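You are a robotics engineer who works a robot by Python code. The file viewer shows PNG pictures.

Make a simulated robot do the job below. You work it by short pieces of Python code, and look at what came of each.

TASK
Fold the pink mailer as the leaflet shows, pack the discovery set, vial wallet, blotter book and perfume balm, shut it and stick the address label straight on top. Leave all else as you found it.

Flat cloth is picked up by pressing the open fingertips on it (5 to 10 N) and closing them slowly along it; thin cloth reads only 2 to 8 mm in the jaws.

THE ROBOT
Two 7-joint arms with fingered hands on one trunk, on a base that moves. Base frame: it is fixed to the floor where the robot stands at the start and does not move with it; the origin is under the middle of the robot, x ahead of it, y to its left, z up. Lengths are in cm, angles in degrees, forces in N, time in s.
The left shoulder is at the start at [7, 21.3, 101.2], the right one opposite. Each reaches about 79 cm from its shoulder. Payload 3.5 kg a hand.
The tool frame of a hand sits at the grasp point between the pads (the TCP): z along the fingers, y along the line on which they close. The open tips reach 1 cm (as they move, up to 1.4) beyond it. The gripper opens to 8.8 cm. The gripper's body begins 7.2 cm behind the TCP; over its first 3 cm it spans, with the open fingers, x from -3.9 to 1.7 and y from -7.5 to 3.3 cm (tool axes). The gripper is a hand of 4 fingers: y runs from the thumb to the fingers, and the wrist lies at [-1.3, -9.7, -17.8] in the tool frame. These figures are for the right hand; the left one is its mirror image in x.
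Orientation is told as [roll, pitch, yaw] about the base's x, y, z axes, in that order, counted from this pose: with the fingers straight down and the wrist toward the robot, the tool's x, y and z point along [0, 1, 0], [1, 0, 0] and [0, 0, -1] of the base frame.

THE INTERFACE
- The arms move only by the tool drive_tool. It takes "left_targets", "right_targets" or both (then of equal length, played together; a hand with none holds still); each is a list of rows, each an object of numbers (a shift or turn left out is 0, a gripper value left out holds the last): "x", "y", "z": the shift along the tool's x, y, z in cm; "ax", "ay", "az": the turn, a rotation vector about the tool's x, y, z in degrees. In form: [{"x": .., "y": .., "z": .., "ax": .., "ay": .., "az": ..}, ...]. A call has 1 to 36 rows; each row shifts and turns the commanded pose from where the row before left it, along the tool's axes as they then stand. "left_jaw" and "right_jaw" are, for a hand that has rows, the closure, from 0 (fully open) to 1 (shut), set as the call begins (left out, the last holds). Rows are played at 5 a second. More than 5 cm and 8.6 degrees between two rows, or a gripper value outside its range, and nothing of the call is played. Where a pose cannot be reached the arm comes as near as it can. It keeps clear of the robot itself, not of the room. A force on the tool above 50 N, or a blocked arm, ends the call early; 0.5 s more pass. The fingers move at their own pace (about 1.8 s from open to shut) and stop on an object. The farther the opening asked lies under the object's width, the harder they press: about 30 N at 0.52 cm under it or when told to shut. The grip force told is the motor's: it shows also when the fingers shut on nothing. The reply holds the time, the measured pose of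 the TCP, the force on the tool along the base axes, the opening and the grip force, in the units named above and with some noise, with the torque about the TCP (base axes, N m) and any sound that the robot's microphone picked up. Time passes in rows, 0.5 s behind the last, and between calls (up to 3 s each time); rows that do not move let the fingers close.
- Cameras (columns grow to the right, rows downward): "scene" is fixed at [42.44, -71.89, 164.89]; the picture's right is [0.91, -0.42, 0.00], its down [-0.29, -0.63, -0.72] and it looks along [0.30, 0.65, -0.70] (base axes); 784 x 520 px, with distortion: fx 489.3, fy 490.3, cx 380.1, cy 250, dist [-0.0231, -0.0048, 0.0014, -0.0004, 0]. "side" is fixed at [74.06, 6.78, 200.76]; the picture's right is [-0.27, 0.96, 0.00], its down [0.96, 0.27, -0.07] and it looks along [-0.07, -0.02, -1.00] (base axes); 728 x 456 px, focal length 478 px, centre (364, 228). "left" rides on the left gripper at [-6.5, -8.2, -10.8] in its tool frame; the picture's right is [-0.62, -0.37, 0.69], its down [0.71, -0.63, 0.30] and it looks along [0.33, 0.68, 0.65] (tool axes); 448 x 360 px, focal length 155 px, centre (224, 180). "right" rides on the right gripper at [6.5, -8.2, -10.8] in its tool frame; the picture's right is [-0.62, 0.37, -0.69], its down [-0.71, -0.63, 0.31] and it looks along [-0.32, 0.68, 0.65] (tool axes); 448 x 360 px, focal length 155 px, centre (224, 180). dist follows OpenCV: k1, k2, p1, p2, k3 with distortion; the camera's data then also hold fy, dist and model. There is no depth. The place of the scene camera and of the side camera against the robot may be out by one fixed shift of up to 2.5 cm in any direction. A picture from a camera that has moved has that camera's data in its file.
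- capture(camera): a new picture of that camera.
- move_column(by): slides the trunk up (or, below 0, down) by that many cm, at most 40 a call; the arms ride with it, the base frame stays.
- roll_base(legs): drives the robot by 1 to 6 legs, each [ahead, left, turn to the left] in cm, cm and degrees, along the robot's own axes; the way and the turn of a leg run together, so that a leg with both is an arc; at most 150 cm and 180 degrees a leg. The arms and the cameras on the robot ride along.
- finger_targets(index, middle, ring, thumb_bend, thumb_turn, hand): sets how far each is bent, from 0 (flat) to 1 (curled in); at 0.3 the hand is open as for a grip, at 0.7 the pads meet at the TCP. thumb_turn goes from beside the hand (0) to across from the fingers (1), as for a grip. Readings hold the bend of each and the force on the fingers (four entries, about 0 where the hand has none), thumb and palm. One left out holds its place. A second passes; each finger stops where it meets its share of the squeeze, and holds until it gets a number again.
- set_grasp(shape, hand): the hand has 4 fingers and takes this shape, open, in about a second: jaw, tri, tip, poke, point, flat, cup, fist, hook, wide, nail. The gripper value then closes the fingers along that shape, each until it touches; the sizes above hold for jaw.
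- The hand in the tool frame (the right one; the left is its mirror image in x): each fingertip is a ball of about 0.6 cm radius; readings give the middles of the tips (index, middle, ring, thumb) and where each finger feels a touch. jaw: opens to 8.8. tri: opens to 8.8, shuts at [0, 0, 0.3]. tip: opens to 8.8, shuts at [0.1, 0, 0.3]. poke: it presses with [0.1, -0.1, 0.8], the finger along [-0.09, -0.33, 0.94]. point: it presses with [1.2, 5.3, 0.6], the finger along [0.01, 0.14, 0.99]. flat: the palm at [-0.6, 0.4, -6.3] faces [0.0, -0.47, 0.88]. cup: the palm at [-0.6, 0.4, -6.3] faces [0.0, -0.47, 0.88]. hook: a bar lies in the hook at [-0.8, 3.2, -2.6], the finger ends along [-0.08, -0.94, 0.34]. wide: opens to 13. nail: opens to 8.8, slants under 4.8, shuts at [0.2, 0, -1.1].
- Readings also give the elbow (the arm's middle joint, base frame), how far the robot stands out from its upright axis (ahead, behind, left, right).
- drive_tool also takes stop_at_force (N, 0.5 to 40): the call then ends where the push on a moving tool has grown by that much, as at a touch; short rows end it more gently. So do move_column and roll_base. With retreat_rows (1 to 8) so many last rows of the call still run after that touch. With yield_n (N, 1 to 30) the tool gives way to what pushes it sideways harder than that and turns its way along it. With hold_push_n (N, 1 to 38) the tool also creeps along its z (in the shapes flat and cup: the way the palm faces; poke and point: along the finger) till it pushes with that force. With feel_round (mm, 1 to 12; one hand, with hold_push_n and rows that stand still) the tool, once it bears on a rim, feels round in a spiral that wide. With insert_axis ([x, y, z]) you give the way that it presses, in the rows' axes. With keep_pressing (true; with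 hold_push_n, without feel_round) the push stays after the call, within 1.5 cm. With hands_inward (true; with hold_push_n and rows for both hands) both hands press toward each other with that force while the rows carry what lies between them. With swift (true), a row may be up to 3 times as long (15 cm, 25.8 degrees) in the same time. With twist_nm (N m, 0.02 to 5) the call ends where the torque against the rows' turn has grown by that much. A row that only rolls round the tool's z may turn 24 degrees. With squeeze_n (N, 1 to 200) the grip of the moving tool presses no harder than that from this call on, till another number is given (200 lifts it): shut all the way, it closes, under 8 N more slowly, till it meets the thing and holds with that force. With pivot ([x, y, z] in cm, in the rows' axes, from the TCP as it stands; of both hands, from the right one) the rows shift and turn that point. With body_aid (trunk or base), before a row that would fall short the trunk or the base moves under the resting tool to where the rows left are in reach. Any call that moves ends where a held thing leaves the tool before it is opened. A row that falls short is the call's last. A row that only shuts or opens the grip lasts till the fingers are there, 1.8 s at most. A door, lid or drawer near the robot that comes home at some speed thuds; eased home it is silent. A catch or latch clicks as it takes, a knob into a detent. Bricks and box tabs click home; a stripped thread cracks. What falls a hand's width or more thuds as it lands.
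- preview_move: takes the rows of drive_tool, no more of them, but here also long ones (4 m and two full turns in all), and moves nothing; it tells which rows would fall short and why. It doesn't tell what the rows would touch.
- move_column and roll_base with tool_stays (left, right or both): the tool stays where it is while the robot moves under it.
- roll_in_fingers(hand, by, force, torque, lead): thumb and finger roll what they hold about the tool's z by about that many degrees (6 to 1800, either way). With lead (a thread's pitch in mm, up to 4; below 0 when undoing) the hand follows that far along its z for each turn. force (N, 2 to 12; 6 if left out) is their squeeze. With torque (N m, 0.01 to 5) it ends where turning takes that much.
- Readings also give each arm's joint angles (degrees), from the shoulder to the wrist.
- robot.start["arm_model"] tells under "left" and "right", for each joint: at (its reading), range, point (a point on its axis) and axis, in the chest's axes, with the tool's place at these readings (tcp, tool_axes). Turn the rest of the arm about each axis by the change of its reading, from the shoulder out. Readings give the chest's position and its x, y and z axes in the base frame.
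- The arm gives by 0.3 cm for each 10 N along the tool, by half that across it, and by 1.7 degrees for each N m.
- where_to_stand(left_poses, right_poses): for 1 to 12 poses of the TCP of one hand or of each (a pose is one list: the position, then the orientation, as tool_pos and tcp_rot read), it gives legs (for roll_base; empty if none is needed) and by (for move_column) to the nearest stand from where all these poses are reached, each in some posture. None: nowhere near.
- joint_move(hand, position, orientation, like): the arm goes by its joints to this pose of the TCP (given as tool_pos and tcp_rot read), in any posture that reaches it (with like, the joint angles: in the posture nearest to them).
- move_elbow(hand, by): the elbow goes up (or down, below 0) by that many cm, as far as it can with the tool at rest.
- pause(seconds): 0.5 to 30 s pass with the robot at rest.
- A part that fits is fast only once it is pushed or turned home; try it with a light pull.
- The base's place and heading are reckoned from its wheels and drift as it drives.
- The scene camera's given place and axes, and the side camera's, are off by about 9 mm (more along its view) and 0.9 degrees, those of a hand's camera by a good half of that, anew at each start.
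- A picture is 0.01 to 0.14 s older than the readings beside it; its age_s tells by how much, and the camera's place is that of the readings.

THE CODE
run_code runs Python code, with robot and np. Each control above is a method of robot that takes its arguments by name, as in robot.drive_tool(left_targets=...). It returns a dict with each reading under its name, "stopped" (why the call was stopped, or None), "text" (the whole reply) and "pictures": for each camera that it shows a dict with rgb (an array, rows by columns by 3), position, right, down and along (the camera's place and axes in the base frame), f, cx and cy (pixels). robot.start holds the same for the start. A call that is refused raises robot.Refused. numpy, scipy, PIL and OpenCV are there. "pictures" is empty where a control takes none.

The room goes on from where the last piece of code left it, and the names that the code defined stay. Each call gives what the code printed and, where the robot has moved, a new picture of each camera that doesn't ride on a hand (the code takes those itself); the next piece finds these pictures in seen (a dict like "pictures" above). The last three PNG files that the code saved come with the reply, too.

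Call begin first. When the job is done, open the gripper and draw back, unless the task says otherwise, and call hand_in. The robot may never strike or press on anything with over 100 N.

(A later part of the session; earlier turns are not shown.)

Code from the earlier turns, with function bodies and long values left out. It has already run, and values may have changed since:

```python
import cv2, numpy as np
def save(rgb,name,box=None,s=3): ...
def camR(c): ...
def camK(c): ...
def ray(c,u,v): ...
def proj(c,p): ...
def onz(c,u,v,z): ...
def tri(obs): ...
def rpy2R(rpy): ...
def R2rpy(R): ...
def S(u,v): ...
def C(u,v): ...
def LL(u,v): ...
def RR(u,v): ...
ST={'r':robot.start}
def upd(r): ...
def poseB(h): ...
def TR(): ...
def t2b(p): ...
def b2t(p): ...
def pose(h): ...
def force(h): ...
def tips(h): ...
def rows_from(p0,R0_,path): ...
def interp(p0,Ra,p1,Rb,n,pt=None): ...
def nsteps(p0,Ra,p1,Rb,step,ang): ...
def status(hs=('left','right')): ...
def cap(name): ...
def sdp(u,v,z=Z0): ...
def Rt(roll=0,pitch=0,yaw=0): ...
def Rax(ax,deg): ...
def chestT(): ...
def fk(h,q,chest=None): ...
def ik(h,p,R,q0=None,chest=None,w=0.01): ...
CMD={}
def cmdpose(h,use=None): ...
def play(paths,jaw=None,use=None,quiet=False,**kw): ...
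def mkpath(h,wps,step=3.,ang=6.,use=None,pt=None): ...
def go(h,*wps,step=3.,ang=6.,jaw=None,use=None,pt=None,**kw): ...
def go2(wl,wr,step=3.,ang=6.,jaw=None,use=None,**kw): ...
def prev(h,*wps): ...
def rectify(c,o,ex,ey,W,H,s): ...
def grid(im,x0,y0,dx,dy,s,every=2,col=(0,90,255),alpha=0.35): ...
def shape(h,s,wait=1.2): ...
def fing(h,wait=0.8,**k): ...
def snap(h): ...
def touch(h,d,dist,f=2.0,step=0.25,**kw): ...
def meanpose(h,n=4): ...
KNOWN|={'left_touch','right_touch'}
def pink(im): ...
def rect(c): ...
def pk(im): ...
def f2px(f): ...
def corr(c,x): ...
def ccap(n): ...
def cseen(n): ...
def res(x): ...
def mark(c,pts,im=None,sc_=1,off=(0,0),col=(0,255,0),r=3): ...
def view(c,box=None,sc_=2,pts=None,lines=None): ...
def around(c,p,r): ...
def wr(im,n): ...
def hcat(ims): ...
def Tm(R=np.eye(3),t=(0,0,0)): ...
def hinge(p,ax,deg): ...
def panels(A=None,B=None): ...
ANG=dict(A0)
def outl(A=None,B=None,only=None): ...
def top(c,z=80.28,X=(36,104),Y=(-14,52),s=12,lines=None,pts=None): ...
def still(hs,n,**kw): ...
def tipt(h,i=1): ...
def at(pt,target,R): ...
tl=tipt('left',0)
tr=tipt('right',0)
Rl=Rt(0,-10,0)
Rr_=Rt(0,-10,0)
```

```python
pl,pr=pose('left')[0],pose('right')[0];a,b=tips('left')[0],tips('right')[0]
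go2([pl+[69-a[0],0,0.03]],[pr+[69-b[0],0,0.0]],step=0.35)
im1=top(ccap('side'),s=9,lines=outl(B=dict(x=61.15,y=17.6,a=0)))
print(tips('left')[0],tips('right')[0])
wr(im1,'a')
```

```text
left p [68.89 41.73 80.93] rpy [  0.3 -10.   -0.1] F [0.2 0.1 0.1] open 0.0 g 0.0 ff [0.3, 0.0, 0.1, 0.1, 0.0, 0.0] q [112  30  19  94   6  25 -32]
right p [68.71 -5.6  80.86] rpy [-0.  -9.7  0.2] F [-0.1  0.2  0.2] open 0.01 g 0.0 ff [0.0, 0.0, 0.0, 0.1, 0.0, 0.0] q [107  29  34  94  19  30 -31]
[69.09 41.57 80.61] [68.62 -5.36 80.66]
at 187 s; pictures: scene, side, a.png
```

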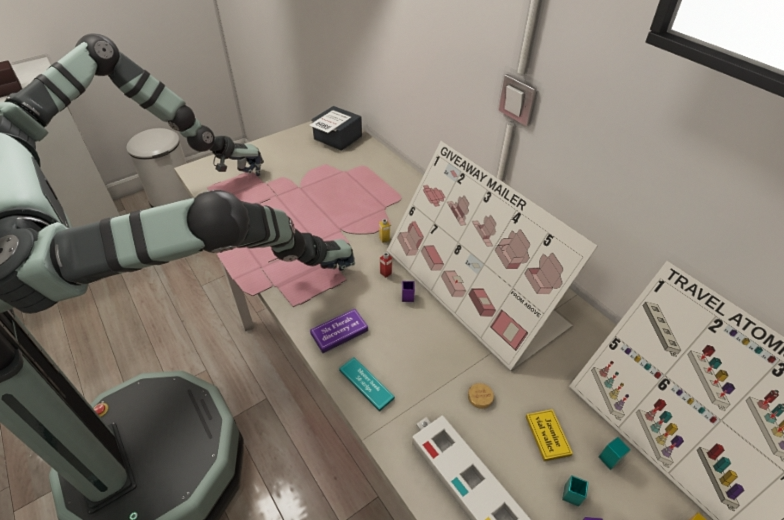

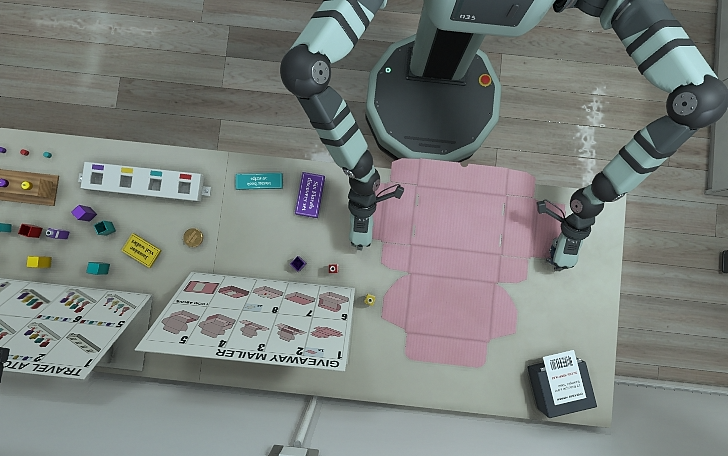

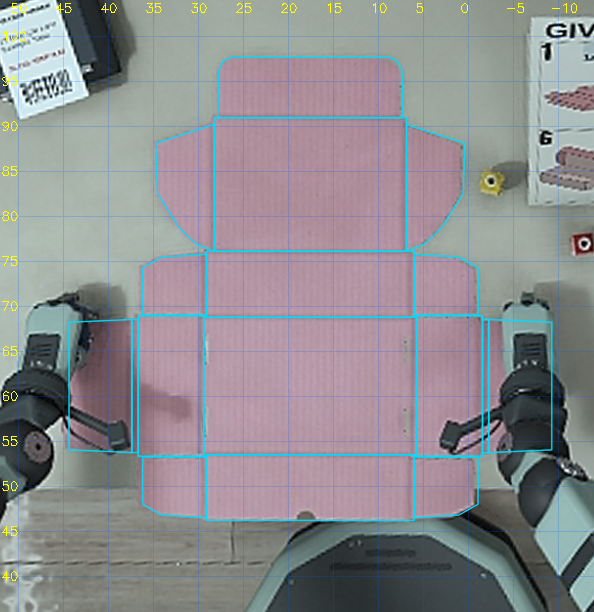

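```python
pl,pr=cmdpose('left')[0],cmdpose('right')[0]
go2([pl+[-6.2,0,0.0]],[pr+[-5.9,0,0.0]],step=0.35)
pl,pr=cmdpose('left')[0],cmdpose('right')[0]
go2([pl+[0.6,0,0],pl+[1,2,10]],[pr+[0.6,0,0],pr+[1,-4,10]],step=1.5)
BX=dict(x=55.1,y=17.8,a=0)
wr(top(ccap('side'),s=12,lines=outl()),'a')
```

```text
left p [62.38 41.85 80.82] rpy [  0.3 -10.   -0.1] F [0.8 0.7 0.6] open 0.0 g 0.0 ff [0.4, 0.0, 0.0, 0.0, 0.0, 0.1] q [117  35  14 109   4  35 -35]
right p [62.81 -5.76 80.88] rpy [-0.  -9.7  0.2] F [ 0.8 -0.2  1.4] open 0.01 g 0.1 ff [0.5, 0.1, 0.1, 0.1, 0.0, 0.0] q [110  34  32 109  20  40 -30]
left p [63.43 43.76 90.8 ] rpy [  0.3 -10.   -0.1] F [-0.2 -0.1 -0.9] open 0.0 g 0.3 ff [0.1, 0.1, 0.0, 0.0, 0.1, 0.1] q [137  38  13 114  14  23 -33]
right p [63.83 -9.75 90.76] rpy [-0.  -9.7  0.2] F [ 0.3 -0.7 -0.6] open 0.01 g 0.1 ff [0.0, 0.0, 0.0, 0.0, 0.1, 0.0] q [128  42  32 113  29  27 -32]
at 194 s; pictures: scene, side, a.png
```

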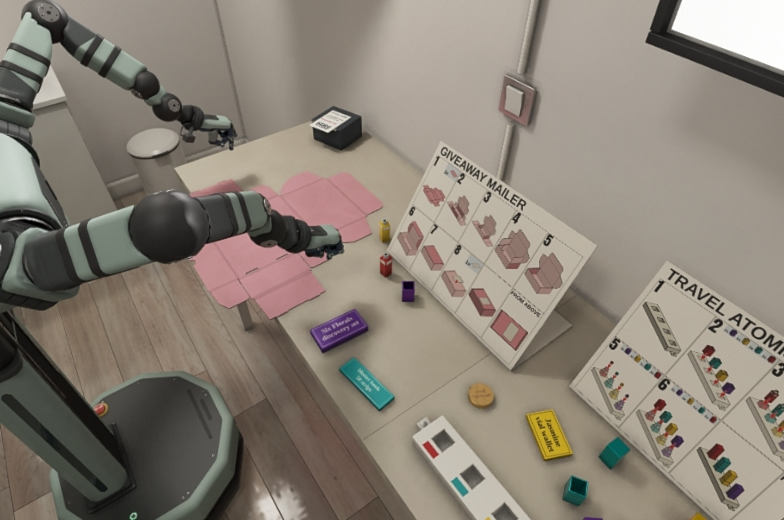

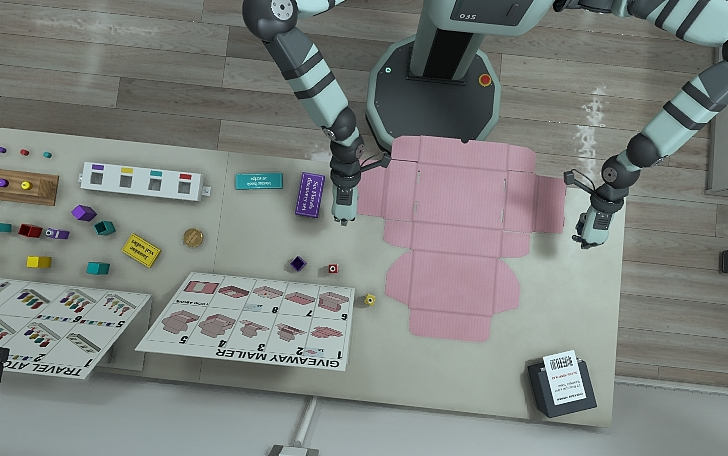

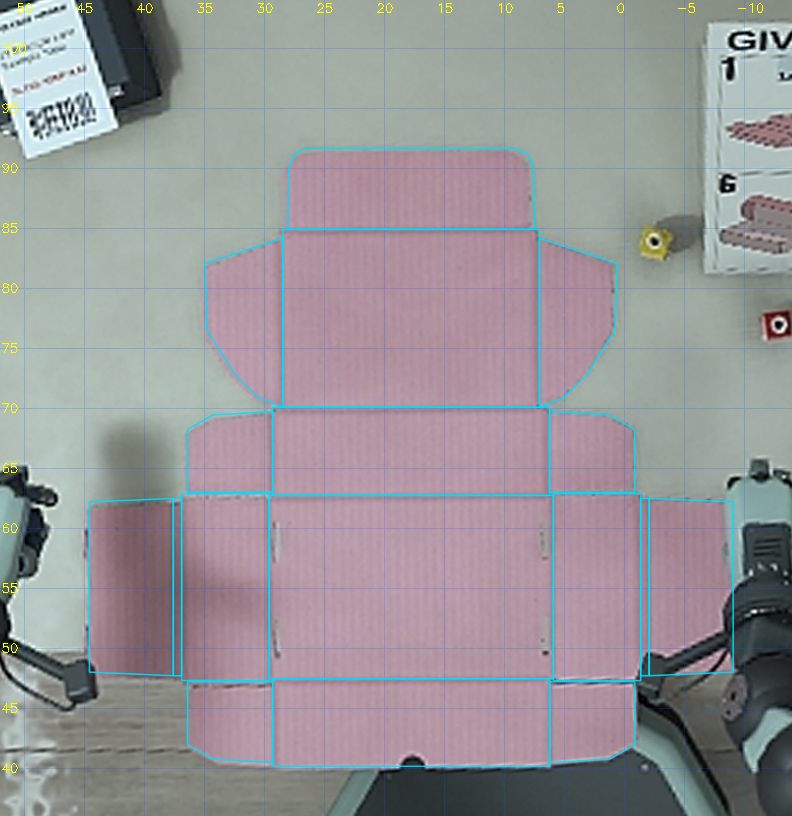

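```python
src=r'''
TIPS={'flat':[[1.01,8.11,-2.04],[-0.9,8.87,-1.62],[-2.74,8.23,-2.01],[3.36,4.7,-4.03]],
'poke':[[0.23,0.02,0.22],[-0.67,-0.32,-3.98],[-2.12,-0.56,-4.6],[0.52,-0.3,-3.4]],
'point':[[1.15,5.22,-0.03],[-0.77,-0.6,-4.78],[-2.14,-0.79,-5.28],[1.5,2.44,-2.18]],
'jaw':[[0.5,4.95,0.16],[-0.92,4.99,0.27],[-2.29,4.94,0.01],[0.02,-5.1,0.12]],
'shut':[[0.5,0.6,0.3],[-0.9,0.6,0.3],[-2.3,0.6,0],[0,-0.7,0.3]],
'tip':[[0.01,4.72,0.33],[-0.81,-0.37,-4.03],[-2.04,-0.6,-4.52],[0.02,-5.18,0.12]]}
def seg(a,b,r0,r1,n):
    t=np.linspace(0,1,n)[:,None];return np.c_[np.array(a)*(1-t)+np.array(b)*t,r0*(1-t)+r1*t]
def handsph(h,tp=None):
    m=np.array([-1,1,1]) if h=='left' else np.ones(3)
    tp=np.array(ST['r'][h+'_fingertips'])*m if tp is None else (np.array(TIPS[tp]) if isinstance(tp,str) else np.array(tp)*m)
    S=[];lab=[]
    def add(s,l): S.append(s);lab.extend([l]*len(s))
    for i,k in enumerate([(0.65,2.25,-6.4),(-0.9,2.6,-6.2),(-2.4,2.15,-6.5)]):
        k=np.array(k);d=tp[i]-k;L=np.linalg.norm(d);u=d/L;n=np.array([0,u[2],-u[1]])
        hh=np.sqrt(max(3.75**2-(L/2)**2,0))*0.8
        if L>6:
            mid=k+d/2+n*hh*0.6;add(seg(k,mid,.9,.75,5),'f%d'%i);add(seg(mid,tp[i],.72,.6,6),'t%d'%i)
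        else:
            a=np.array([k[0],2.0,-2.5]);b=np.array([k[0],0.1,-2.4]);add(seg(k,a,.9,.75,5),'f%d'%i);add(seg(a,b,.7,.7,3),'f%d'%i);add(seg(b,tp[i],.65,.6,3),'f%d'%i)
    k=np.array([0.3,-1.8,-8.0]);d=tp[3]-k;L=np.linalg.norm(d);u=d/L;n=-np.array([0,u[2],-u[1]])
    if tp[3][0]>2.5: k=np.array([1.3,-2.2,-8.2]);d=tp[3]-k;mid=k+d*0.45+np.array([1.3,0,0])
    else: mid=k+d*0.45+n*np.sqrt(max(4.7**2-(L/2)**2,0))*0.7
    add(seg(k,mid,1.4,1.1,5),'th');add(seg(mid,tp[3],.8,.6,7),'t3')
    for x in(-2.4,-1,0.4): add(seg((x,1.8,-7.0),(x*0.8-.3,-4.2,-10.4),1.25,1.7,7),'palm')
    add(seg((-1.3,-6.0,-12.8),(-1.3,-9.7,-17.8),3.3,3.7,4),'wrist')
    add(np.array([[6.8,-8.9,-11.5,1.9]]),'cam');add(seg((6.5,-8.6,-11.5),(1.5,-6.8,-13.2),.6,.6,5),'cam');add(seg((6.8,-10,-13),(3,-10.5,-15.5),.6,.6,4),'cam')
    S=np.vstack(S);S[:,:3]*=m;return S,np.array(lab)
def world(h,P,tp=None,q=None):
    S,lab=handsph(h,tp);p,R=P;W=np.c_[S[:,:3]@R.T+p,S[:,3]]
    if q is not None:
        pts=fk(h,q)[2];A=np.vstack([seg(pts[5],pts[4],3.7,3.7,3),seg(pts[4],pts[3],3.5,4.5,8)]);W=np.vstack([W,A]);lab=np.r_[lab,['arm']*len(A)]
    return W,lab
def dpoly(P,poly):
    n=np.cross(poly[1]-poly[0],poly[2]-poly[1]);n/=np.linalg.norm(n);h=(P-poly[0])@n
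    dm=np.full(len(P),1e9);ins=np.ones(len(P),bool)
    for a,b in zip(poly,np.roll(poly,-1,0)):
        e=b-a;t=np.clip((P-a)@e/(e@e),0,1);dm=np.minimum(dm,np.linalg.norm(P-a-t[:,None]*e,axis=1));ins&=np.cross(e,P-a)@n>=-1e-6
    return np.where(ins,np.abs(h),dm)
def dbox(P,lo,hi):
    lo,hi=np.array(lo),np.array(hi);d=np.maximum(lo-P,P-hi);return np.linalg.norm(np.maximum(d,0),axis=1)+np.minimum(d.max(1),0)
OBST={'table':([49.9,-200,76],[109,59.5,80]),'yellow':([82,-4.2,80],[85.2,-1.2,86.5]),'red':([75.3,-14,80],[78.2,-11,86.5]),'cap':([74,-24,80],[78.2,-19.8,84]),'disp':([92,37.5,80],[108,54,88]),'wall':([109,-200,0],[120,200,200])}
LEAF=np.array([[81.3,-6.3,80],[81.6,-49,80],[96.5,-49,106.5],[96.2,-6.3,106.5]])
def clear(h,P,tp=None,A=None,B=None,other=None,q=None,thr=1.0,skip=()):
    W,lab=world(h,P,tp,q);out=[]
    ds={k:dpoly(W[:,:3],v[0])-W[:,3]-0.14 for k,v in panels(ANG if A is None else A,B).items()}
    for k,(lo,hi) in OBST.items(): ds[k]=dbox(W[:,:3],lo,hi)-W[:,3]
    ds['leaf']=dpoly(W[:,:3],LEAF)-W[:,3]
    if other is not None:
        V=other[0];ds['other']=(np.linalg.norm(W[:,None,:3]-V[None,:,:3],axis=2)-V[None,:,3]).min(1)-W[:,3]-1
    for k,d in ds.items():
        if k in skip: continue
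        if d.min()<thr:
            out.append(k+'['+' '.join('%s %.1f'%(l,d[lab==l].min()) for l in dict.fromkeys(lab[np.argsort(d)][:int((d<thr).sum())]))+']')
    return ' '.join(out)
def at(pt,target,R): return (np.array(target,float)-R@np.array(pt),R)
def tipt(h,i=1): return np.array(ST['r'][h+'_fingertips'][i])
def still(hs,n,**kw): return play({h:[cmdpose(h)]*n for h in hs},**kw)
def mt(h,sh,i): return np.array(TIPS[sh][i])*([-1,1,1] if h=='left' else 1)
def onpanel(name,xy,off,A,B=None):
    a=dict(ANG);a.update(A);T=panels(a,B)[name][1];return (T@np.array([xy[0],xy[1],off,1]))[:3]
def AA(**k):
    a=dict(ANG);a.update(k);return a
def oth(h): 
    o='left' if h=='right' else 'right';return world(o,pose(o),None,ST['r'][o+'_joint angles'])
'''
open('h8.py','w').write(src); exec(src)
Ph=at(mt('left','poke',0),[55.5,20,80.9],Rt(0,-10,-80))
ql,e=ik('left',*Ph);print(ql.round(),e,clear('left',Ph,'poke',q=ql))
O_=world('left',Ph,'poke',ql)
q=None
for f,pit in[(-15,-40),(0,-40),(30,-40),(60,-38),(90,-30),(110,-25),(130,-20)]:
    Pp=at(mt('right','flat',1),onpanel('f',(-7.65-5.3,-3),-0.75,dict(f=f)),Rt(0,pit,45))
    q,e=ik('right',*Pp,q0=q);print(f,Pp[0],q.round(),round(e,2),clear('right',Pp,'flat',AA(f=max(f,0)),other=O_,q=q),'| L',clear('left',Ph,'poke',AA(f=max(f,0)),skip=('base','table')))
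```

```text
[110.  20.  21.  97. -21. -13. -86.] 0.02921042054214166 base[t0 0.0] table[t0 0.3]
-15 [37.82 11.37 71.11] [  43.   37.   40.  109.  -74.   11. -144.] 0.09  | L 
0 [37.45 11.37 72.46] [  43.   38.   39.  113.  -74.   11. -147.] 0.0 f[t1 0.0 t2 0.1 t0 0.2 f2 0.2 f1 0.4] | L 
30 [37.78 11.37 75.21] [  47.   40.   39.  120.  -74.   13. -151.] 0.0 f[t2 -0.3 t1 0.0] | L 
60 [39.28 11.2  77.63] [  53.   43.   38.  127.  -70.   18. -151.] 0.01 f[t2 -0.6 t1 0.0] | L 
90 [41.2  10.58 79.61] [  65.   45.   38.  134.  -60.   31. -144.] 0.02 f[t2 -0.7 t1 0.0] | L 
110 [42.72 10.24 80.17] [  74.   46.   37.  135.  -49.   37. -133.] 0.02 f[t2 -0.7 t1 0.0] | L 
130 [44.14  9.93 80.14] [  83.   44.   36.  134.  -35.   42. -117.] 0.03 f[t2 -0.5 t1 0.0] | L
at 194 s; pictures: none, as the robot has not moved
```

```python
src=r'''
def contact(h,tp,name,xy,side,A,R,i=1,gap=0.0,B=None):
    a=AA(**A);poly,T=panels(a,B)[name];n=T[:3,2]*side
    pt=(np.array(ST['r'][h+'_fingertips'][i]) if tp is None else mt(h,tp,i))
    P=at(pt,(T@np.array([xy[0],xy[1],side*0.74,1]))[:3],R)
    for it in range(12):
        W,lab=world(h,P,tp);dd=(dpoly(W[:,:3],poly)*np.where((W[:,:3]-poly[0])@n<0,np.where(dpoly(W[:,:3],poly)<np.abs((W[:,:3]-poly[0])@n)+1e-3,-1,1),1)-W[:,3]-0.14).min()
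        if dd>-0.02: break
        P=(P[0]-n*dd,R)
    return (P[0]+n*gap,R)
def press(h,N=5,d=(0,0,-1),k=18.,it=4):
    """come to a touch and push with about N by position"""
    d=np.array(d,float)
    for i in range(it):
        r=upd(robot.pause(seconds=0.5));f=-(np.array(r[h+'_mean force'])@TR())@d
        if abs(f-N)<0.25*N: break
        p,R=cmdpose(h,True);play({h:[(p+d*np.clip((N-f)/k,-.3,.3),R)]},use=True,quiet=True)
    print(h,'press',round(f,1))
def mf(h,t=1.0):
    r=upd(robot.pause(seconds=t));return np.array(r[h+'_mean force'])@TR()
_upd0=upd
def upd(r):
    if 'left_tool_pos' in r: ST['r']=r
    if r.get('stopped'): print('STOPPED:',r['stopped'][:110])
    for ln in r.get('text','').split('\n'):
        k=ln.split(':')[0]
        if k not in KNOWN and ln.strip() and not ln.startswith('stopped in row'): print('  >>',ln[:300])
    return r
'''
open('h9.py','w').write(src); exec(src)
shape('right','flat',.5)
tl=tipt('left',0)
Rh=Rt(0,-10,-80)
go('left',at(tl,[56,30,90],Rt(0,-10,-45)),at(tl,[55.5,21,86],Rh),at(tl,[55.5,21,81.3],Rh))
touch('left',[0,0,-1],1,f=2,step=.15);CMD['left']=pose('left');press('left',6)
Rp=Rt(0,-40,30)
P0=contact('right','flat','f',(-12.9,0),-1,dict(f=0),Rp,gap=2)
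wps=[([45,-10,92],Rt(0,-15,15)),([30,0,84],Rt(0,-30,30)),(P0[0]+[-7,-3,0],Rp),P0]
for P_ in mkpath('right',wps,step=3): 
    c=clear('right',P_,'flat',other=oth('right'),thr=1.5)
    if c: print(P_[0],c)
prev('right',*wps)
```

```text
left p [55.57 21.16 81.72] rpy [  0.   -9.8 -79.7] F [-0.3 -0.2  0.1] open 0.0 g 0.1 ff [0.0, 0.0, 0.1, 0.0, 0.0, 0.1] q [111  23  22 100 -18 -14 -88]
STOPPED: stopped in row 7 (left hand): the force on the tool changed by as much as was asked; the commanded pose now li
left press 6.1
right hand would fall short: row 1, 2, 3, 4 (row 1: joint 4 at its end (1 is at the shoulder); short by 4.8 cm and 4.0 degrees; another posture of the arm reaches the last pose; with body_aid the robot looks for a place from which the rows are in reach)
right fingertips at the last pose, as now bent (base frame): [[36.6, 25.5, 76.7], [38.4, 24.7, 77.4], [39.0, 22.8, 77.2], [32.0, 25.0, 76.4]]
at 203 s; pictures: scene, side
```

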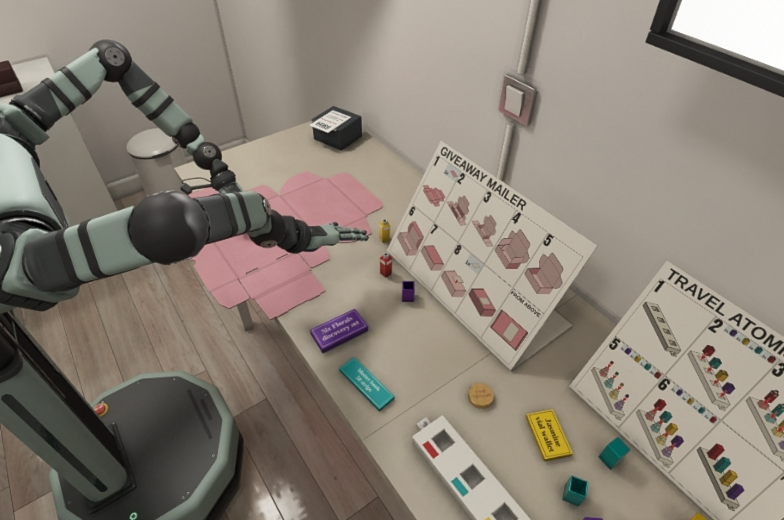

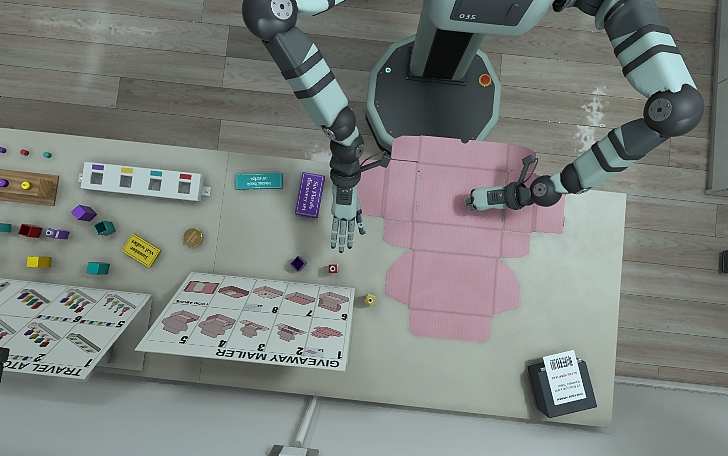

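```python
print(ST['r']['chest position'],ST['r']['trunk travel left (down, up)'])
upd(robot.move_column(by=9,tool_stays='both'));status();print(ST['r']['chest position'])
wps=[([50,-18,90],Rt(0,-10,20)),([38,-16,82],Rt(0,-20,35)),(P0[0]+[-3,-12,-1],Rt(0,-35,40)),P0]
for P_ in mkpath('right',wps,step=3): 
    c=clear('right',P_,'flat',other=oth('right'),thr=1.5)
    if c: print(P_[0],c)
prev('right',*wps);
```

```text
[5.65, 16.09, 113.4] [-69.8, 14.2]
left p [55.47 20.8  80.97] rpy [  0.  -10.2 -79.9] F [-0.2 -1.1  5.4] open 0.0 g 0.2 ff [4.7, 0.0, 0.1, 0.0, 0.0, 0.0] q [ 93  20  23  86 -23 -13 -92]
right p [63.82 -9.78 90.76] rpy [-0.  -9.7  0.2] F [-0.5  0.4  0.4] open 0.01 g 0.0 ff [0.0, 0.1, 0.1, 0.0, 0.1, 0.0] q [113  40  29 107  15  35 -38]
[5.74, 16.06, 122.51]
[35.88 -6.15 75.73] efr[t1 1.3 t0 1.4]
[35.35 -3.69 74.17] efr[t1 -0.5 t2 0.5 t0 0.6]
[34.83 -1.22 72.6 ] efr[t1 0.8 t2 0.8]
every row is in reach
right fingertips at the last pose, as now bent (base frame): [[36.6, 25.5, 76.7], [38.4, 24.7, 77.4], [39.0, 22.8, 77.2], [32.0, 25.0, 76.4]]
at 205 s; pictures: scene, side
```

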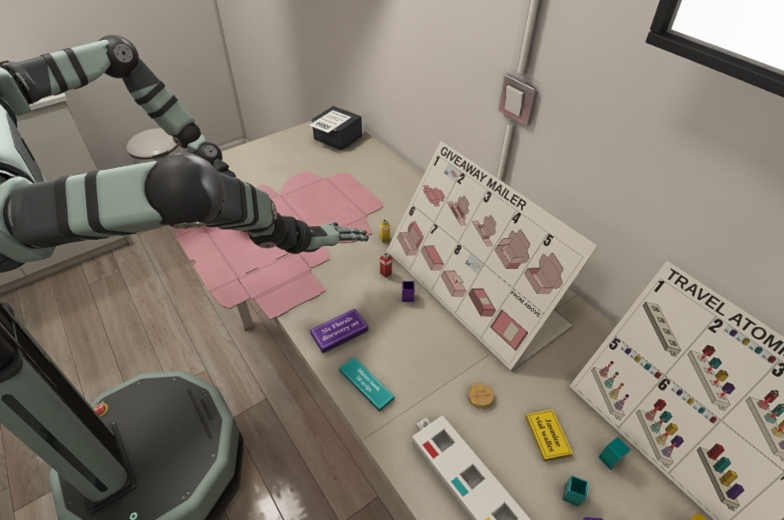

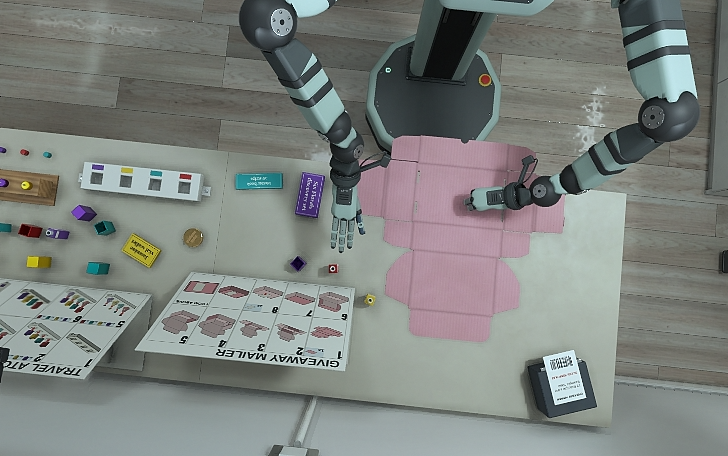

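```python
src=r'''
def chk(h,wps,tp=None,thr=1.0,skip=(),A=None,step=2.,other=True):
    bad=0;o=oth(h) if other else None
    for P_ in mkpath(h,wps,step=step):
        c=clear(h,P_,tp,A,other=o,thr=thr,skip=skip)
        if c:
            bad+=1
            if bad<7: print('  near',P_[0],c)
    return bad
def sgo(h,*wps,thr=0.8,skip=(),A=None,**kw):
    if chk(h,wps,thr=thr,skip=skip,A=A): raise Exception('path not clear')
    return go(h,*wps,**kw)
'''
open('h10.py','w').write(src); exec(src)
wps=[([50,-18,90],Rt(0,-10,20)),([37,-18,82],Rt(0,-20,35)),([34,-15,72],Rt(0,-32,40)),(P0[0]+[-3,-10,-1],Rt(0,-35,40)),P0]
sgo('right',*wps)
f0=mf('right',2);print('F0',f0)
def pf(f,gap=0): return contact('right',None,'f',(-12.9,0),-1,dict(f=f),Rt(0,np.interp(f,[0,60,90,130,170],[-40,-38,-30,-18,-5]),30),gap=gap)
for a in ([0,5,10],[15,20],[25,30],[37,45]):
    go('right',*[pf(f) for f in a],step=.5,quiet=True)
    print(a[-1],mf('right',1.5)-f0,ST['r']['right_finger forces'],ST['r']['left_finger forces'][0])
ANG['f']=45
c=ccap('scene');wr(hcat([view(c,around(c,[55,18,82],90),4,lines=outl()),view(ccap('right'),None,2,lines=outl())]),'a')
```

```text
right p [36.59 15.74 70.4 ] rpy [  0.  -40.1  30.3] F [ 0.6 -0.3  0.1] open 0.01 g 0.1 ff [0.0, 0.0, 0.0, 0.1, 0.1, 0.0] q [  11   21   70   77  -71    6 -144]
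F0 [-0.03  0.12  0.03]
10 [-0.03  0.13 -2.09] [0.0, 0.7, 1.4, 0.0, 0.0, 0.0] 5.5
20 [-2.4  -0.48 -3.07] [0.0, 2.9, 0.4, 0.1, 0.0, 0.1] 7.7
30 [-2.22 -0.83 -4.32] [0.0, 5.0, 0.0, 0.0, 0.1, 0.0] 11.7
45 [-4.36 -1.23 -4.5 ] [0.0, 6.1, 0.0, 0.1, 0.0, 0.1] 12.5
at 226 s; pictures: scene, side, a.png
```

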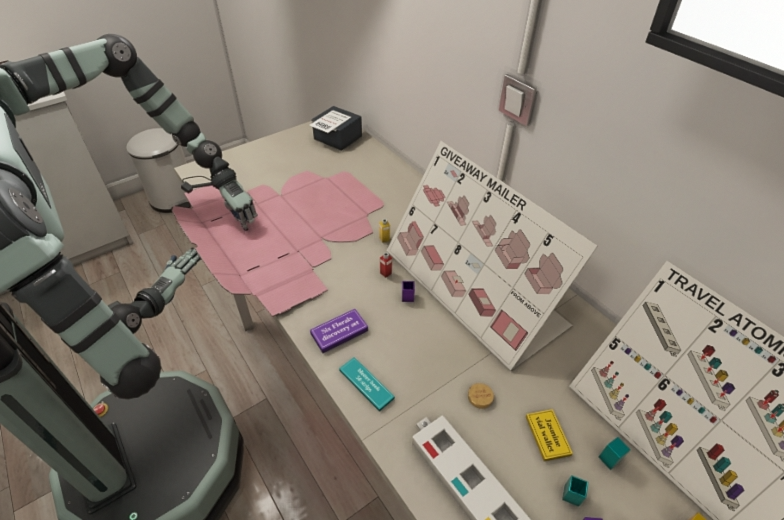

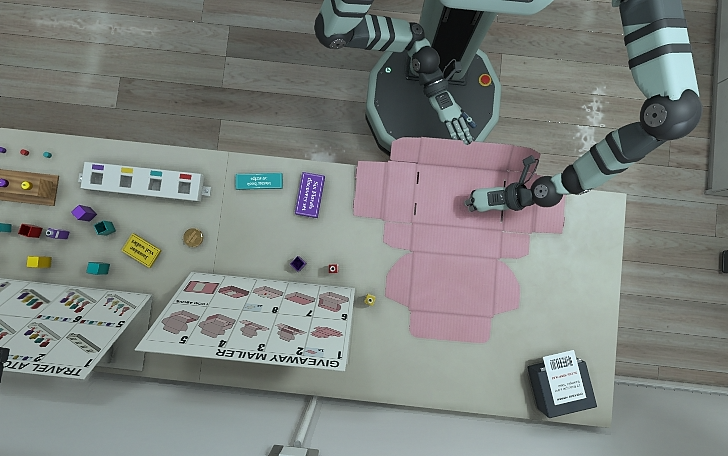

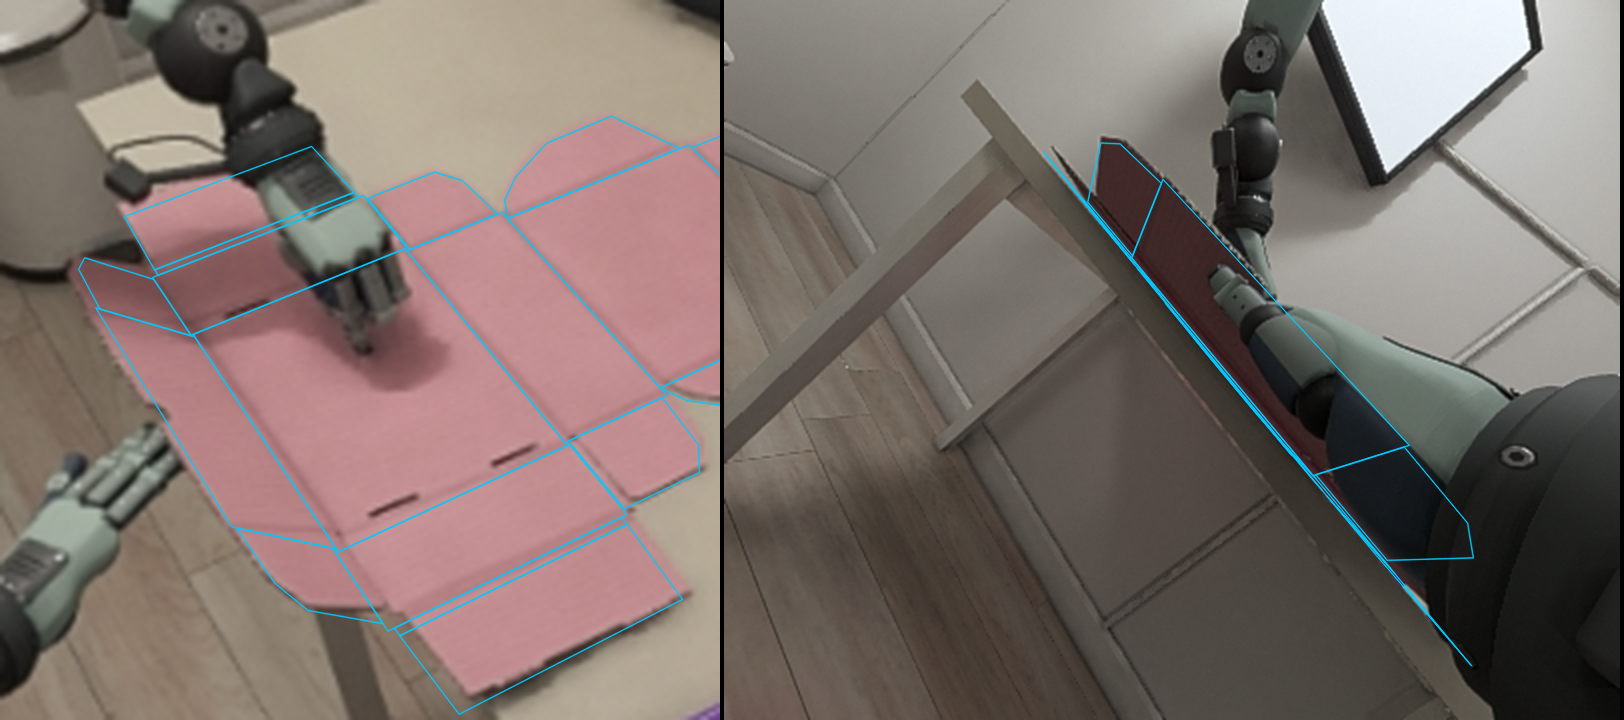

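```python
p,R=cmdpose('left',True);go('left',p+[0,0,-0.3],use=True);print(tips('left')[0],ST['r']['left_bend'])
for a in ([52,60],[67,75],[82,90]):
    go('right',*[pf(f) for f in a],step=.5,quiet=True,use=True)
    print(a[-1],mf('right',1.5)-f0,ST['r']['right_finger forces'],ST['r']['left_finger forces'][0],tips('right')[1],force('left'))
ANG['f']=90
c=ccap('scene');wr(hcat([view(c,around(c,[55,18,82],90),4,lines=outl()),view(ccap('left'),None,2,lines=outl())]),'a')
```

```text
left p [55.8  20.75 81.29] rpy [  0.4 -10.7 -79.8] F [ 1.8  0.7 15.1] open 0.0 g 0.0 ff [15.5, 0.1, 0.0, 0.0, 0.1, 0.0] q [ 93  20  23  85 -24 -13 -92]
[55.75 20.41 81.06] [0.68, 0.92, 0.95, 1.0, 1.0]
60 [-3.32 -0.18 -3.44] [0.1, 2.6, 1.8, 0.1, 0.0, 0.0] 9.8 [44.08 17.83 84.91] [3.87 0.65 9.8 ]
75 [-3.77  0.56 -1.57] [0.1, 0.4, 3.4, 0.1, 0.0, 0.0] 9.4 [45.38 17.65 85.17] [2.04 0.66 9.3 ]
90 [-3.4  -0.6  -1.22] [0.0, 0.0, 3.2, 0.1, 0.0, 0.0] 9.5 [46.59 17.94 85.61] [3.88 0.75 9.5 ]
at 235 s; pictures: scene, side, a.png
```

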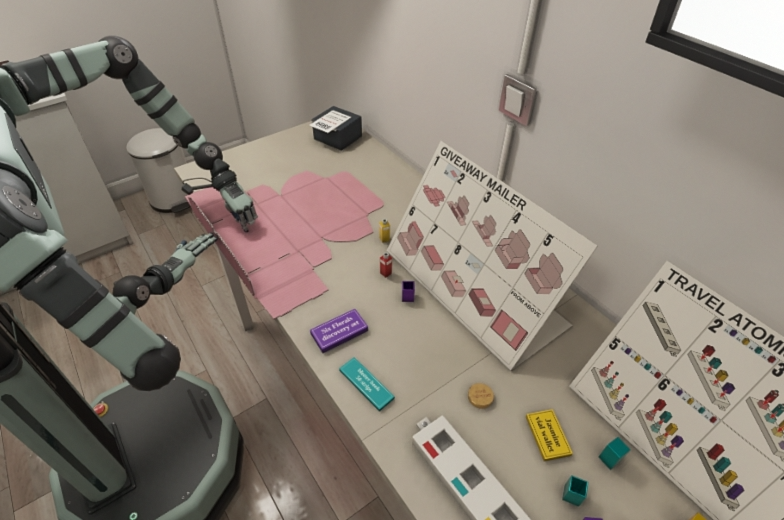

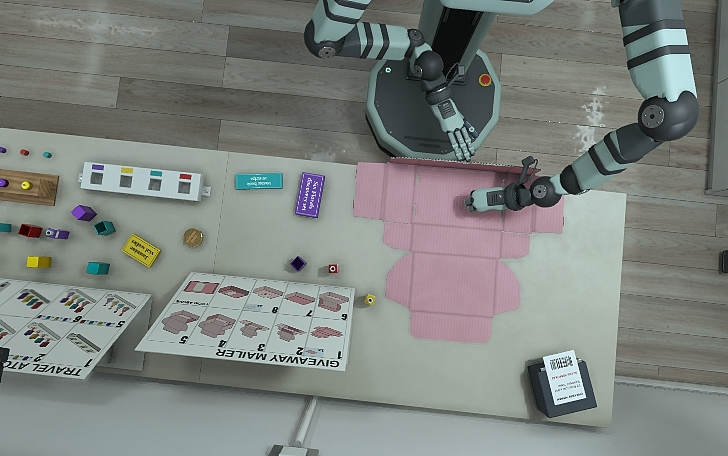

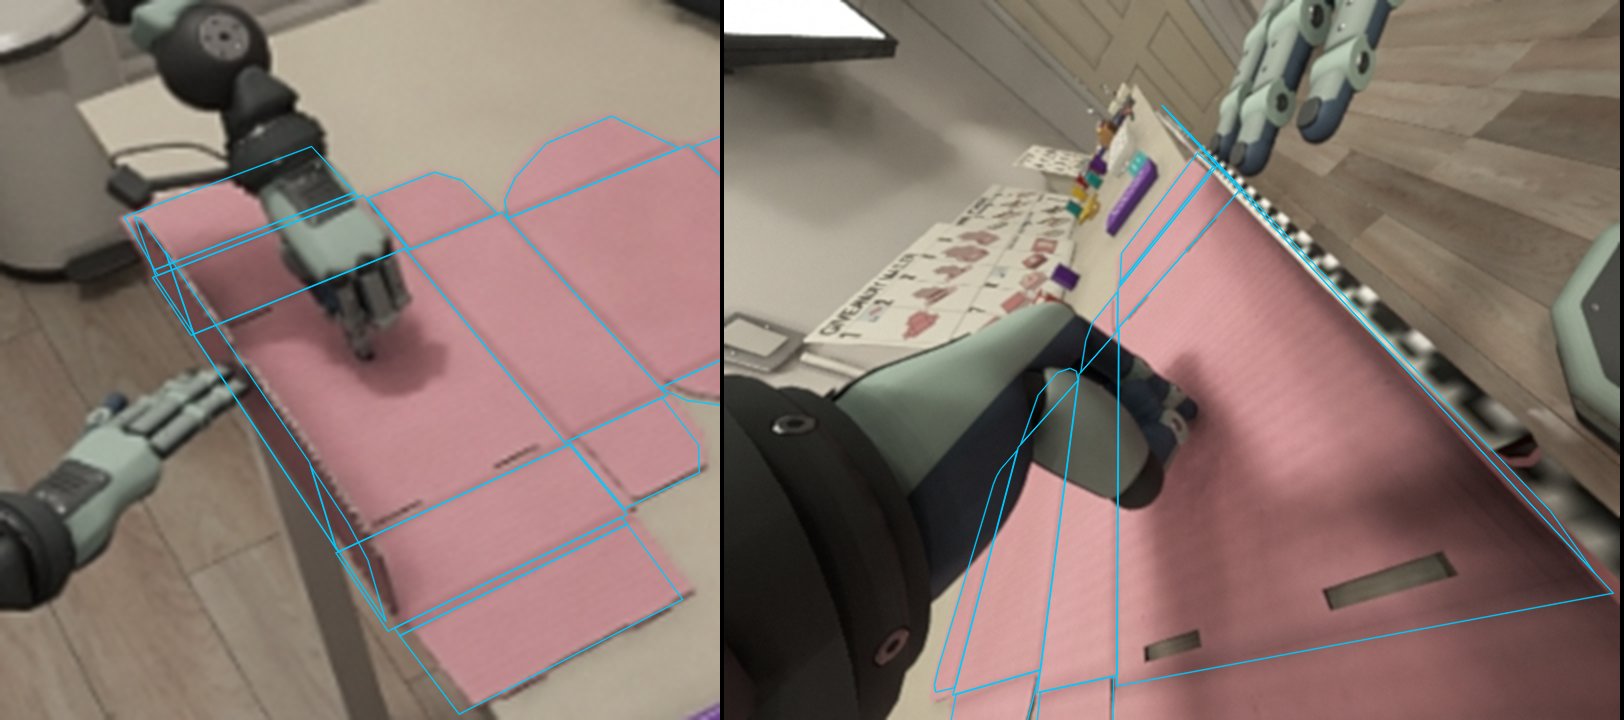

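```python
for a in ([82],[75],[67],[60],[52],[45],[37],[30]):
    go('right',*[pf(f) for f in a],step=.5,quiet=True,use=True)
    print(a[-1],mf('right',1.0)-f0,ST['r']['right_finger forces'][:3])
p,R=cmdpose('right');go('right',p+[-4,-3,0])
BX=dict(x=55.5,y=17.7,a=0.3)
c=ccap('scene');ls=outl(AA(f=45),only=['f','base'])+outl(AA(f=60),only=['f'])
wr(hcat([view(c,around(c,[55,18,82],90),4,lines=ls),view(ccap('left'),None,2,lines=ls)]),'a')
```

```text
82 [-2.15  0.13  0.37] [0.1, 0.0, 1.9]
75 [-1.46 -0.23  0.01] [0.0, 1.0, 0.4]
67 [-1.08 -0.44 -0.53] [0.0, 0.0, 0.7]
60 [-0.43 -0.07 -0.41] [0.1, 0.0, 0.6]
52 [ 0.16 -0.34 -0.32] [0.0, 0.0, 0.1]
45 [-0.13 -0.36 -0.04] [0.0, 0.0, 0.0]
37 [-0.08 -0.01  0.01] [0.0, 0.0, 0.0]
30 [ 0.03 -0.3  -0.03] [0.0, 0.0, 0.0]
right p [32.91 12.38 75.37] rpy [  0.  -38.9  30.1] F [0.1 0.1 0. ] open 0.01 g 0.1 ff [0.1, 0.0, 0.0, 0.0, 0.1, 0.0] q [   8   32   69   98  -74    5 -157]
at 250 s; pictures: scene, side, a.png
```

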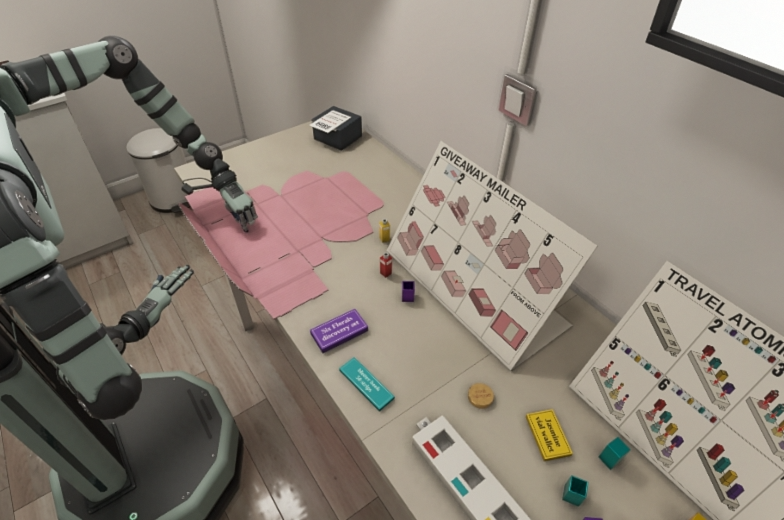

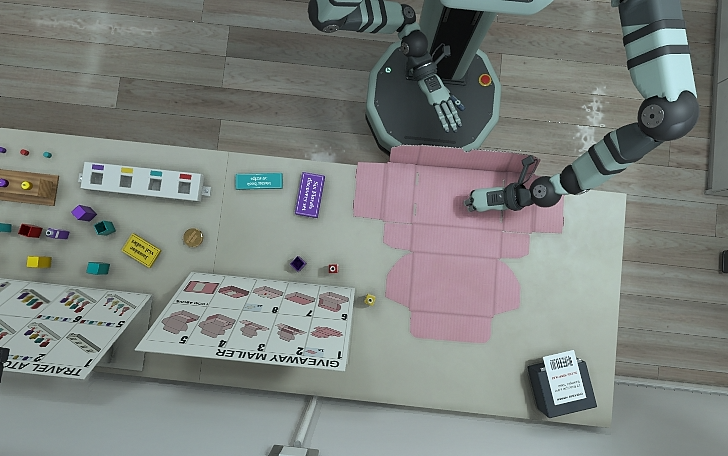

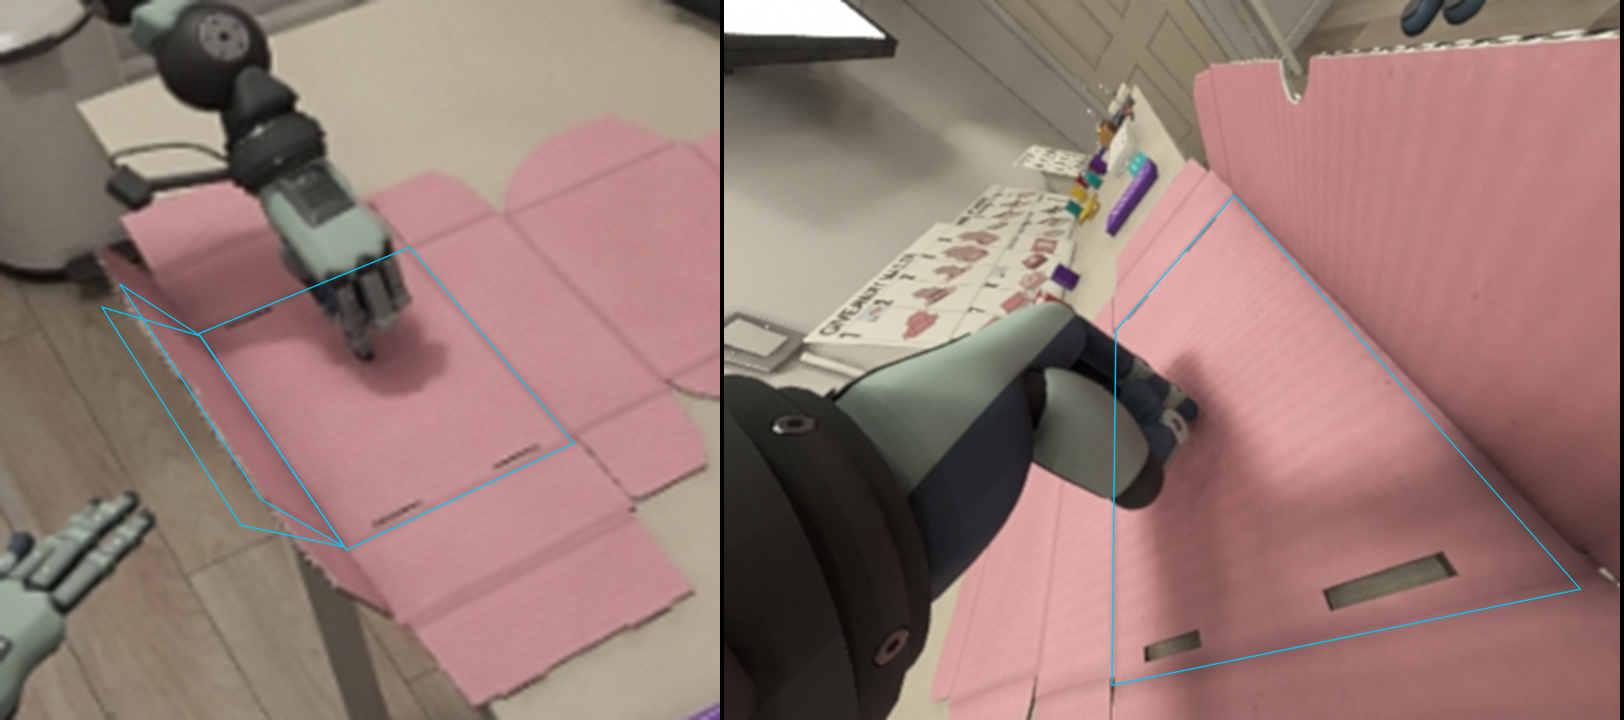

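```python
src=r'''
from scipy.ndimage import map_coordinates
def edgepts(A,B,only=None,ds=0.6):
    Pn=panels(A,B);P=[];D=[];N=[]
    for k,(poly,T) in Pn.items():
        if only is not None and k not in only: continue
        for a,b in zip(poly,np.roll(poly,-1,0)):
            L=np.linalg.norm(b-a);n=max(1,int(round(L/ds)));t=(np.arange(n)+.5)/n
            P.append(a+t[:,None]*(b-a));D.append(np.tile((b-a)/L,(n,1)));N+=[k]*n
    return np.vstack(P),np.vstack(D),np.array(N),Pn
def visible(P,N,Pn,cp,sph=None):
    vis=np.ones(len(P),bool);V=P-cp;L=np.linalg.norm(V,axis=1)
    for k,(poly,T) in Pn.items():
        n=np.cross(poly[1]-poly[0],poly[2]-poly[1]);n/=np.linalg.norm(n);den=V@n;den[np.abs(den)<1e-9]=1e-9
        t=((poly[0]-cp)@n)/den;X=cp+t[:,None]*V;ins=(t>0)&((1-t)*L>0.45)&(N!=k)
        for a,b in zip(poly,np.roll(poly,-1,0)): ins&=np.cross(b-a,X-a)@n>=0.02*np.linalg.norm(b-a)
        vis&=~ins
    if sph is not None:
        C=sph[:,:3]-cp;k=np.linalg.norm(C,axis=1)>sph[:,3]+0.8;C=C[k];r=sph[k,3];U=V/L[:,None];t=U@C.T
        d2=(C*C).sum(1)[None]-t*t;vis&=~((d2<(r+0.15)**2)&(t>0)&(t<L[:,None])).any(1)
    return vis
def robsph():
    out=[]
    for h in('left','right'):
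        q=ST['r'][h+'_joint angles'];W,l=world(h,pose(h),None,q);pts=fk(h,q)[2];out+=[W[l!='cam'],seg(pts[3],pts[1],5,5.5,7)]
    return np.vstack(out)
def draw(c,box=None,sc_=2,A=None,B=None,only=None,pts=None):
    im=view(c,box,sc_,pts);box=box or (0,0)
    P,D,N,Pn=edgepts(ANG if A is None else A,B,only,ds=0.35);cp=b2t(c['position'])
    v=visible(P,N,Pn,cp)&((t2b(P)-c['position'])@c['along']>1)
    uv=(proj(c,t2b(P[v]))+.5-np.array(box[:2]))*sc_-.5
    for u,w in uv:
        if -5<u<3000 and -5<w<3000: cv2.circle(im,(int(u*8),int(w*8)),6,(0,230,255),-1,cv2.LINE_AA,3)
    return im
def gradim(c,sg):
    f=np.log(np.asarray(c['rgb']).astype(np.float32)+20);f=cv2.GaussianBlur(f,(0,0),sg)
    ch=np.dstack([f.mean(2),3*(f[...,0]-f[...,1])]);return [cv2.Sobel(ch,cv2.CV_32F,1,0)/8,cv2.Sobel(ch,cv2.CV_32F,0,1)/8]
KIDS={'f':['f','efl','efr'],'b':['b','ebl','ebr','lid','dl','dr','t'],'lid':['lid','dl','dr','t'],'ol':['ol','sl','il'],'orr':['or','sr','ir'],'sl':['sl','il'],'sr':['sr','ir']}
def fit(cams,keys,rng=None,it=2,verbose=True):
    G=[gradim(c,1.0 if c['f']>300 else 1.5) for c in cams];sph=robsph()
    def score(A,B,only):
        P,D,N,Pn=edgepts(A,B,only);tot=0
        for c,g in zip(cams,G):
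            cp=b2t(c['position']);v=((t2b(P)-c['position'])@c['along']>3);v&=visible(P,N,Pn,cp,sph)
            if not v.any(): continue
            uv=proj(c,t2b(P[v]));e=proj(c,t2b(P[v]+0.1*D[v]))-uv;ln=np.linalg.norm(e,axis=1)+1e-9;e/=ln[:,None]
            s=0
            for ch in range(2):
                gx=map_coordinates(g[0][...,ch],uv.T[::-1],order=1);gy=map_coordinates(g[1][...,ch],uv.T[::-1],order=1)
                s=s+np.maximum(np.abs(gx*e[:,1]-gy*e[:,0])-np.abs(gx*e[:,0]+gy*e[:,1]),0)
            tot+=(np.sqrt(s+0.004)-0.09).sum()
        return tot
    for k_ in range(it):
        for k in keys:
            isB=k in('x','y','a','z','p','r');r0=(rng or {}).get(k,(1.2 if k in'xyz' else 3) if isB else 20)/(1 if k_==0 else 3)
            D=BX if isB else ANG;v0=D.get(k,80.15 if k=='z' else 0);vs=v0+np.linspace(-r0,r0,21);ss=[]
            for v in vs: D[k]=v;ss.append(score(ANG,BX,None if isB else KIDS.get(k,[k])))
            D[k]=round(float(vs[int(np.argmax(ss))]),2)
    if verbose: print('BX',BX,{k:round(ANG[k],1) for k in ANG if ANG[k]!=0})
def look(keys=(),hands=(),name='a',rng=None,ctr=None,r=95,usehand=True):
    cs=[ccap('side'),ccap('scene')];hc=[ccap(h) for h in hands]
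    if keys: fit(cs+(hc if usehand else []),keys,rng)
    ctr=ctr or [BX['x']+3,BX['y'],86]
    s0=np.rot90(draw(cs[0],around(cs[0],ctr,r*1.15),300/r/1.15),2)
    wr(hcat([s0,draw(cs[1],around(cs[1],ctr,r),300/r)]),name)
    if hc: wr(hcat([draw(c,None,1.6) for c in hc]),name+'h')
    return cs+hc
'''
open('h11.py','w').write(src); exec(src)
ANG['f']=58
look(['x','y','a','f']);
go('right',pf(45),step=1.5,quiet=True)
for a in ([60,75,90],[100,110],[118,125]):
    print(clear('left',pose('left'),None,AA(f=a[-1]),skip=('base','table')),clear('right',pf(a[-1]),None,AA(f=a[-1]),other=oth('right'),skip=('f',)))
    go('right',*[pf(f) for f in a],step=.6,quiet=True,use=True)
    print(a[-1],mf('right',1.0)-f0,ST['r']['right_finger forces'][:3],ST['r']['left_finger forces'][0])
ANG['f']=125;look(['x','f'],name='b');
go('right',*[pf(f) for f in (115,105,95,85,70)],step=.6,quiet=True,use=True)
p,R=cmdpose('right');go('right',p+[-3,-3,0]);upd(robot.pause(seconds=2))
ANG['f']=90;look(['x','y','a','f'],name='c');
```

```text
BX {'x': 55.58, 'y': 17.34, 'a': 1.3} {'f': 58.0}
 
90 [-2.51 -0.29  0.24] [0.0, 0.0, 2.8] 9.5
 
110 [-2.79 -0.72  1.81] [0.0, 0.0, 3.2] 9.4
 
125 [-3.22 -0.44  1.19] [0.1, 2.8, 0.2] 9.5
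BX {'x': 55.06, 'y': 17.34, 'a': 1.3} {'f': 102.3}
right p [36.01 11.46 78.56] rpy [ -0.2 -35.3  30.2] F [ 0.3 -0.8 -0.7] open 0.01 g 0.0 ff [0.0, 0.1, 0.0, 0.0, 0.1, 0.0] q [  13   37   71  111  -70   13 -162]
BX {'x': 55.5, 'y': 17.42, 'a': 1.3} {'f': 84.7}
at 265 s; pictures: scene, side, a.png, b.png, c.png
```

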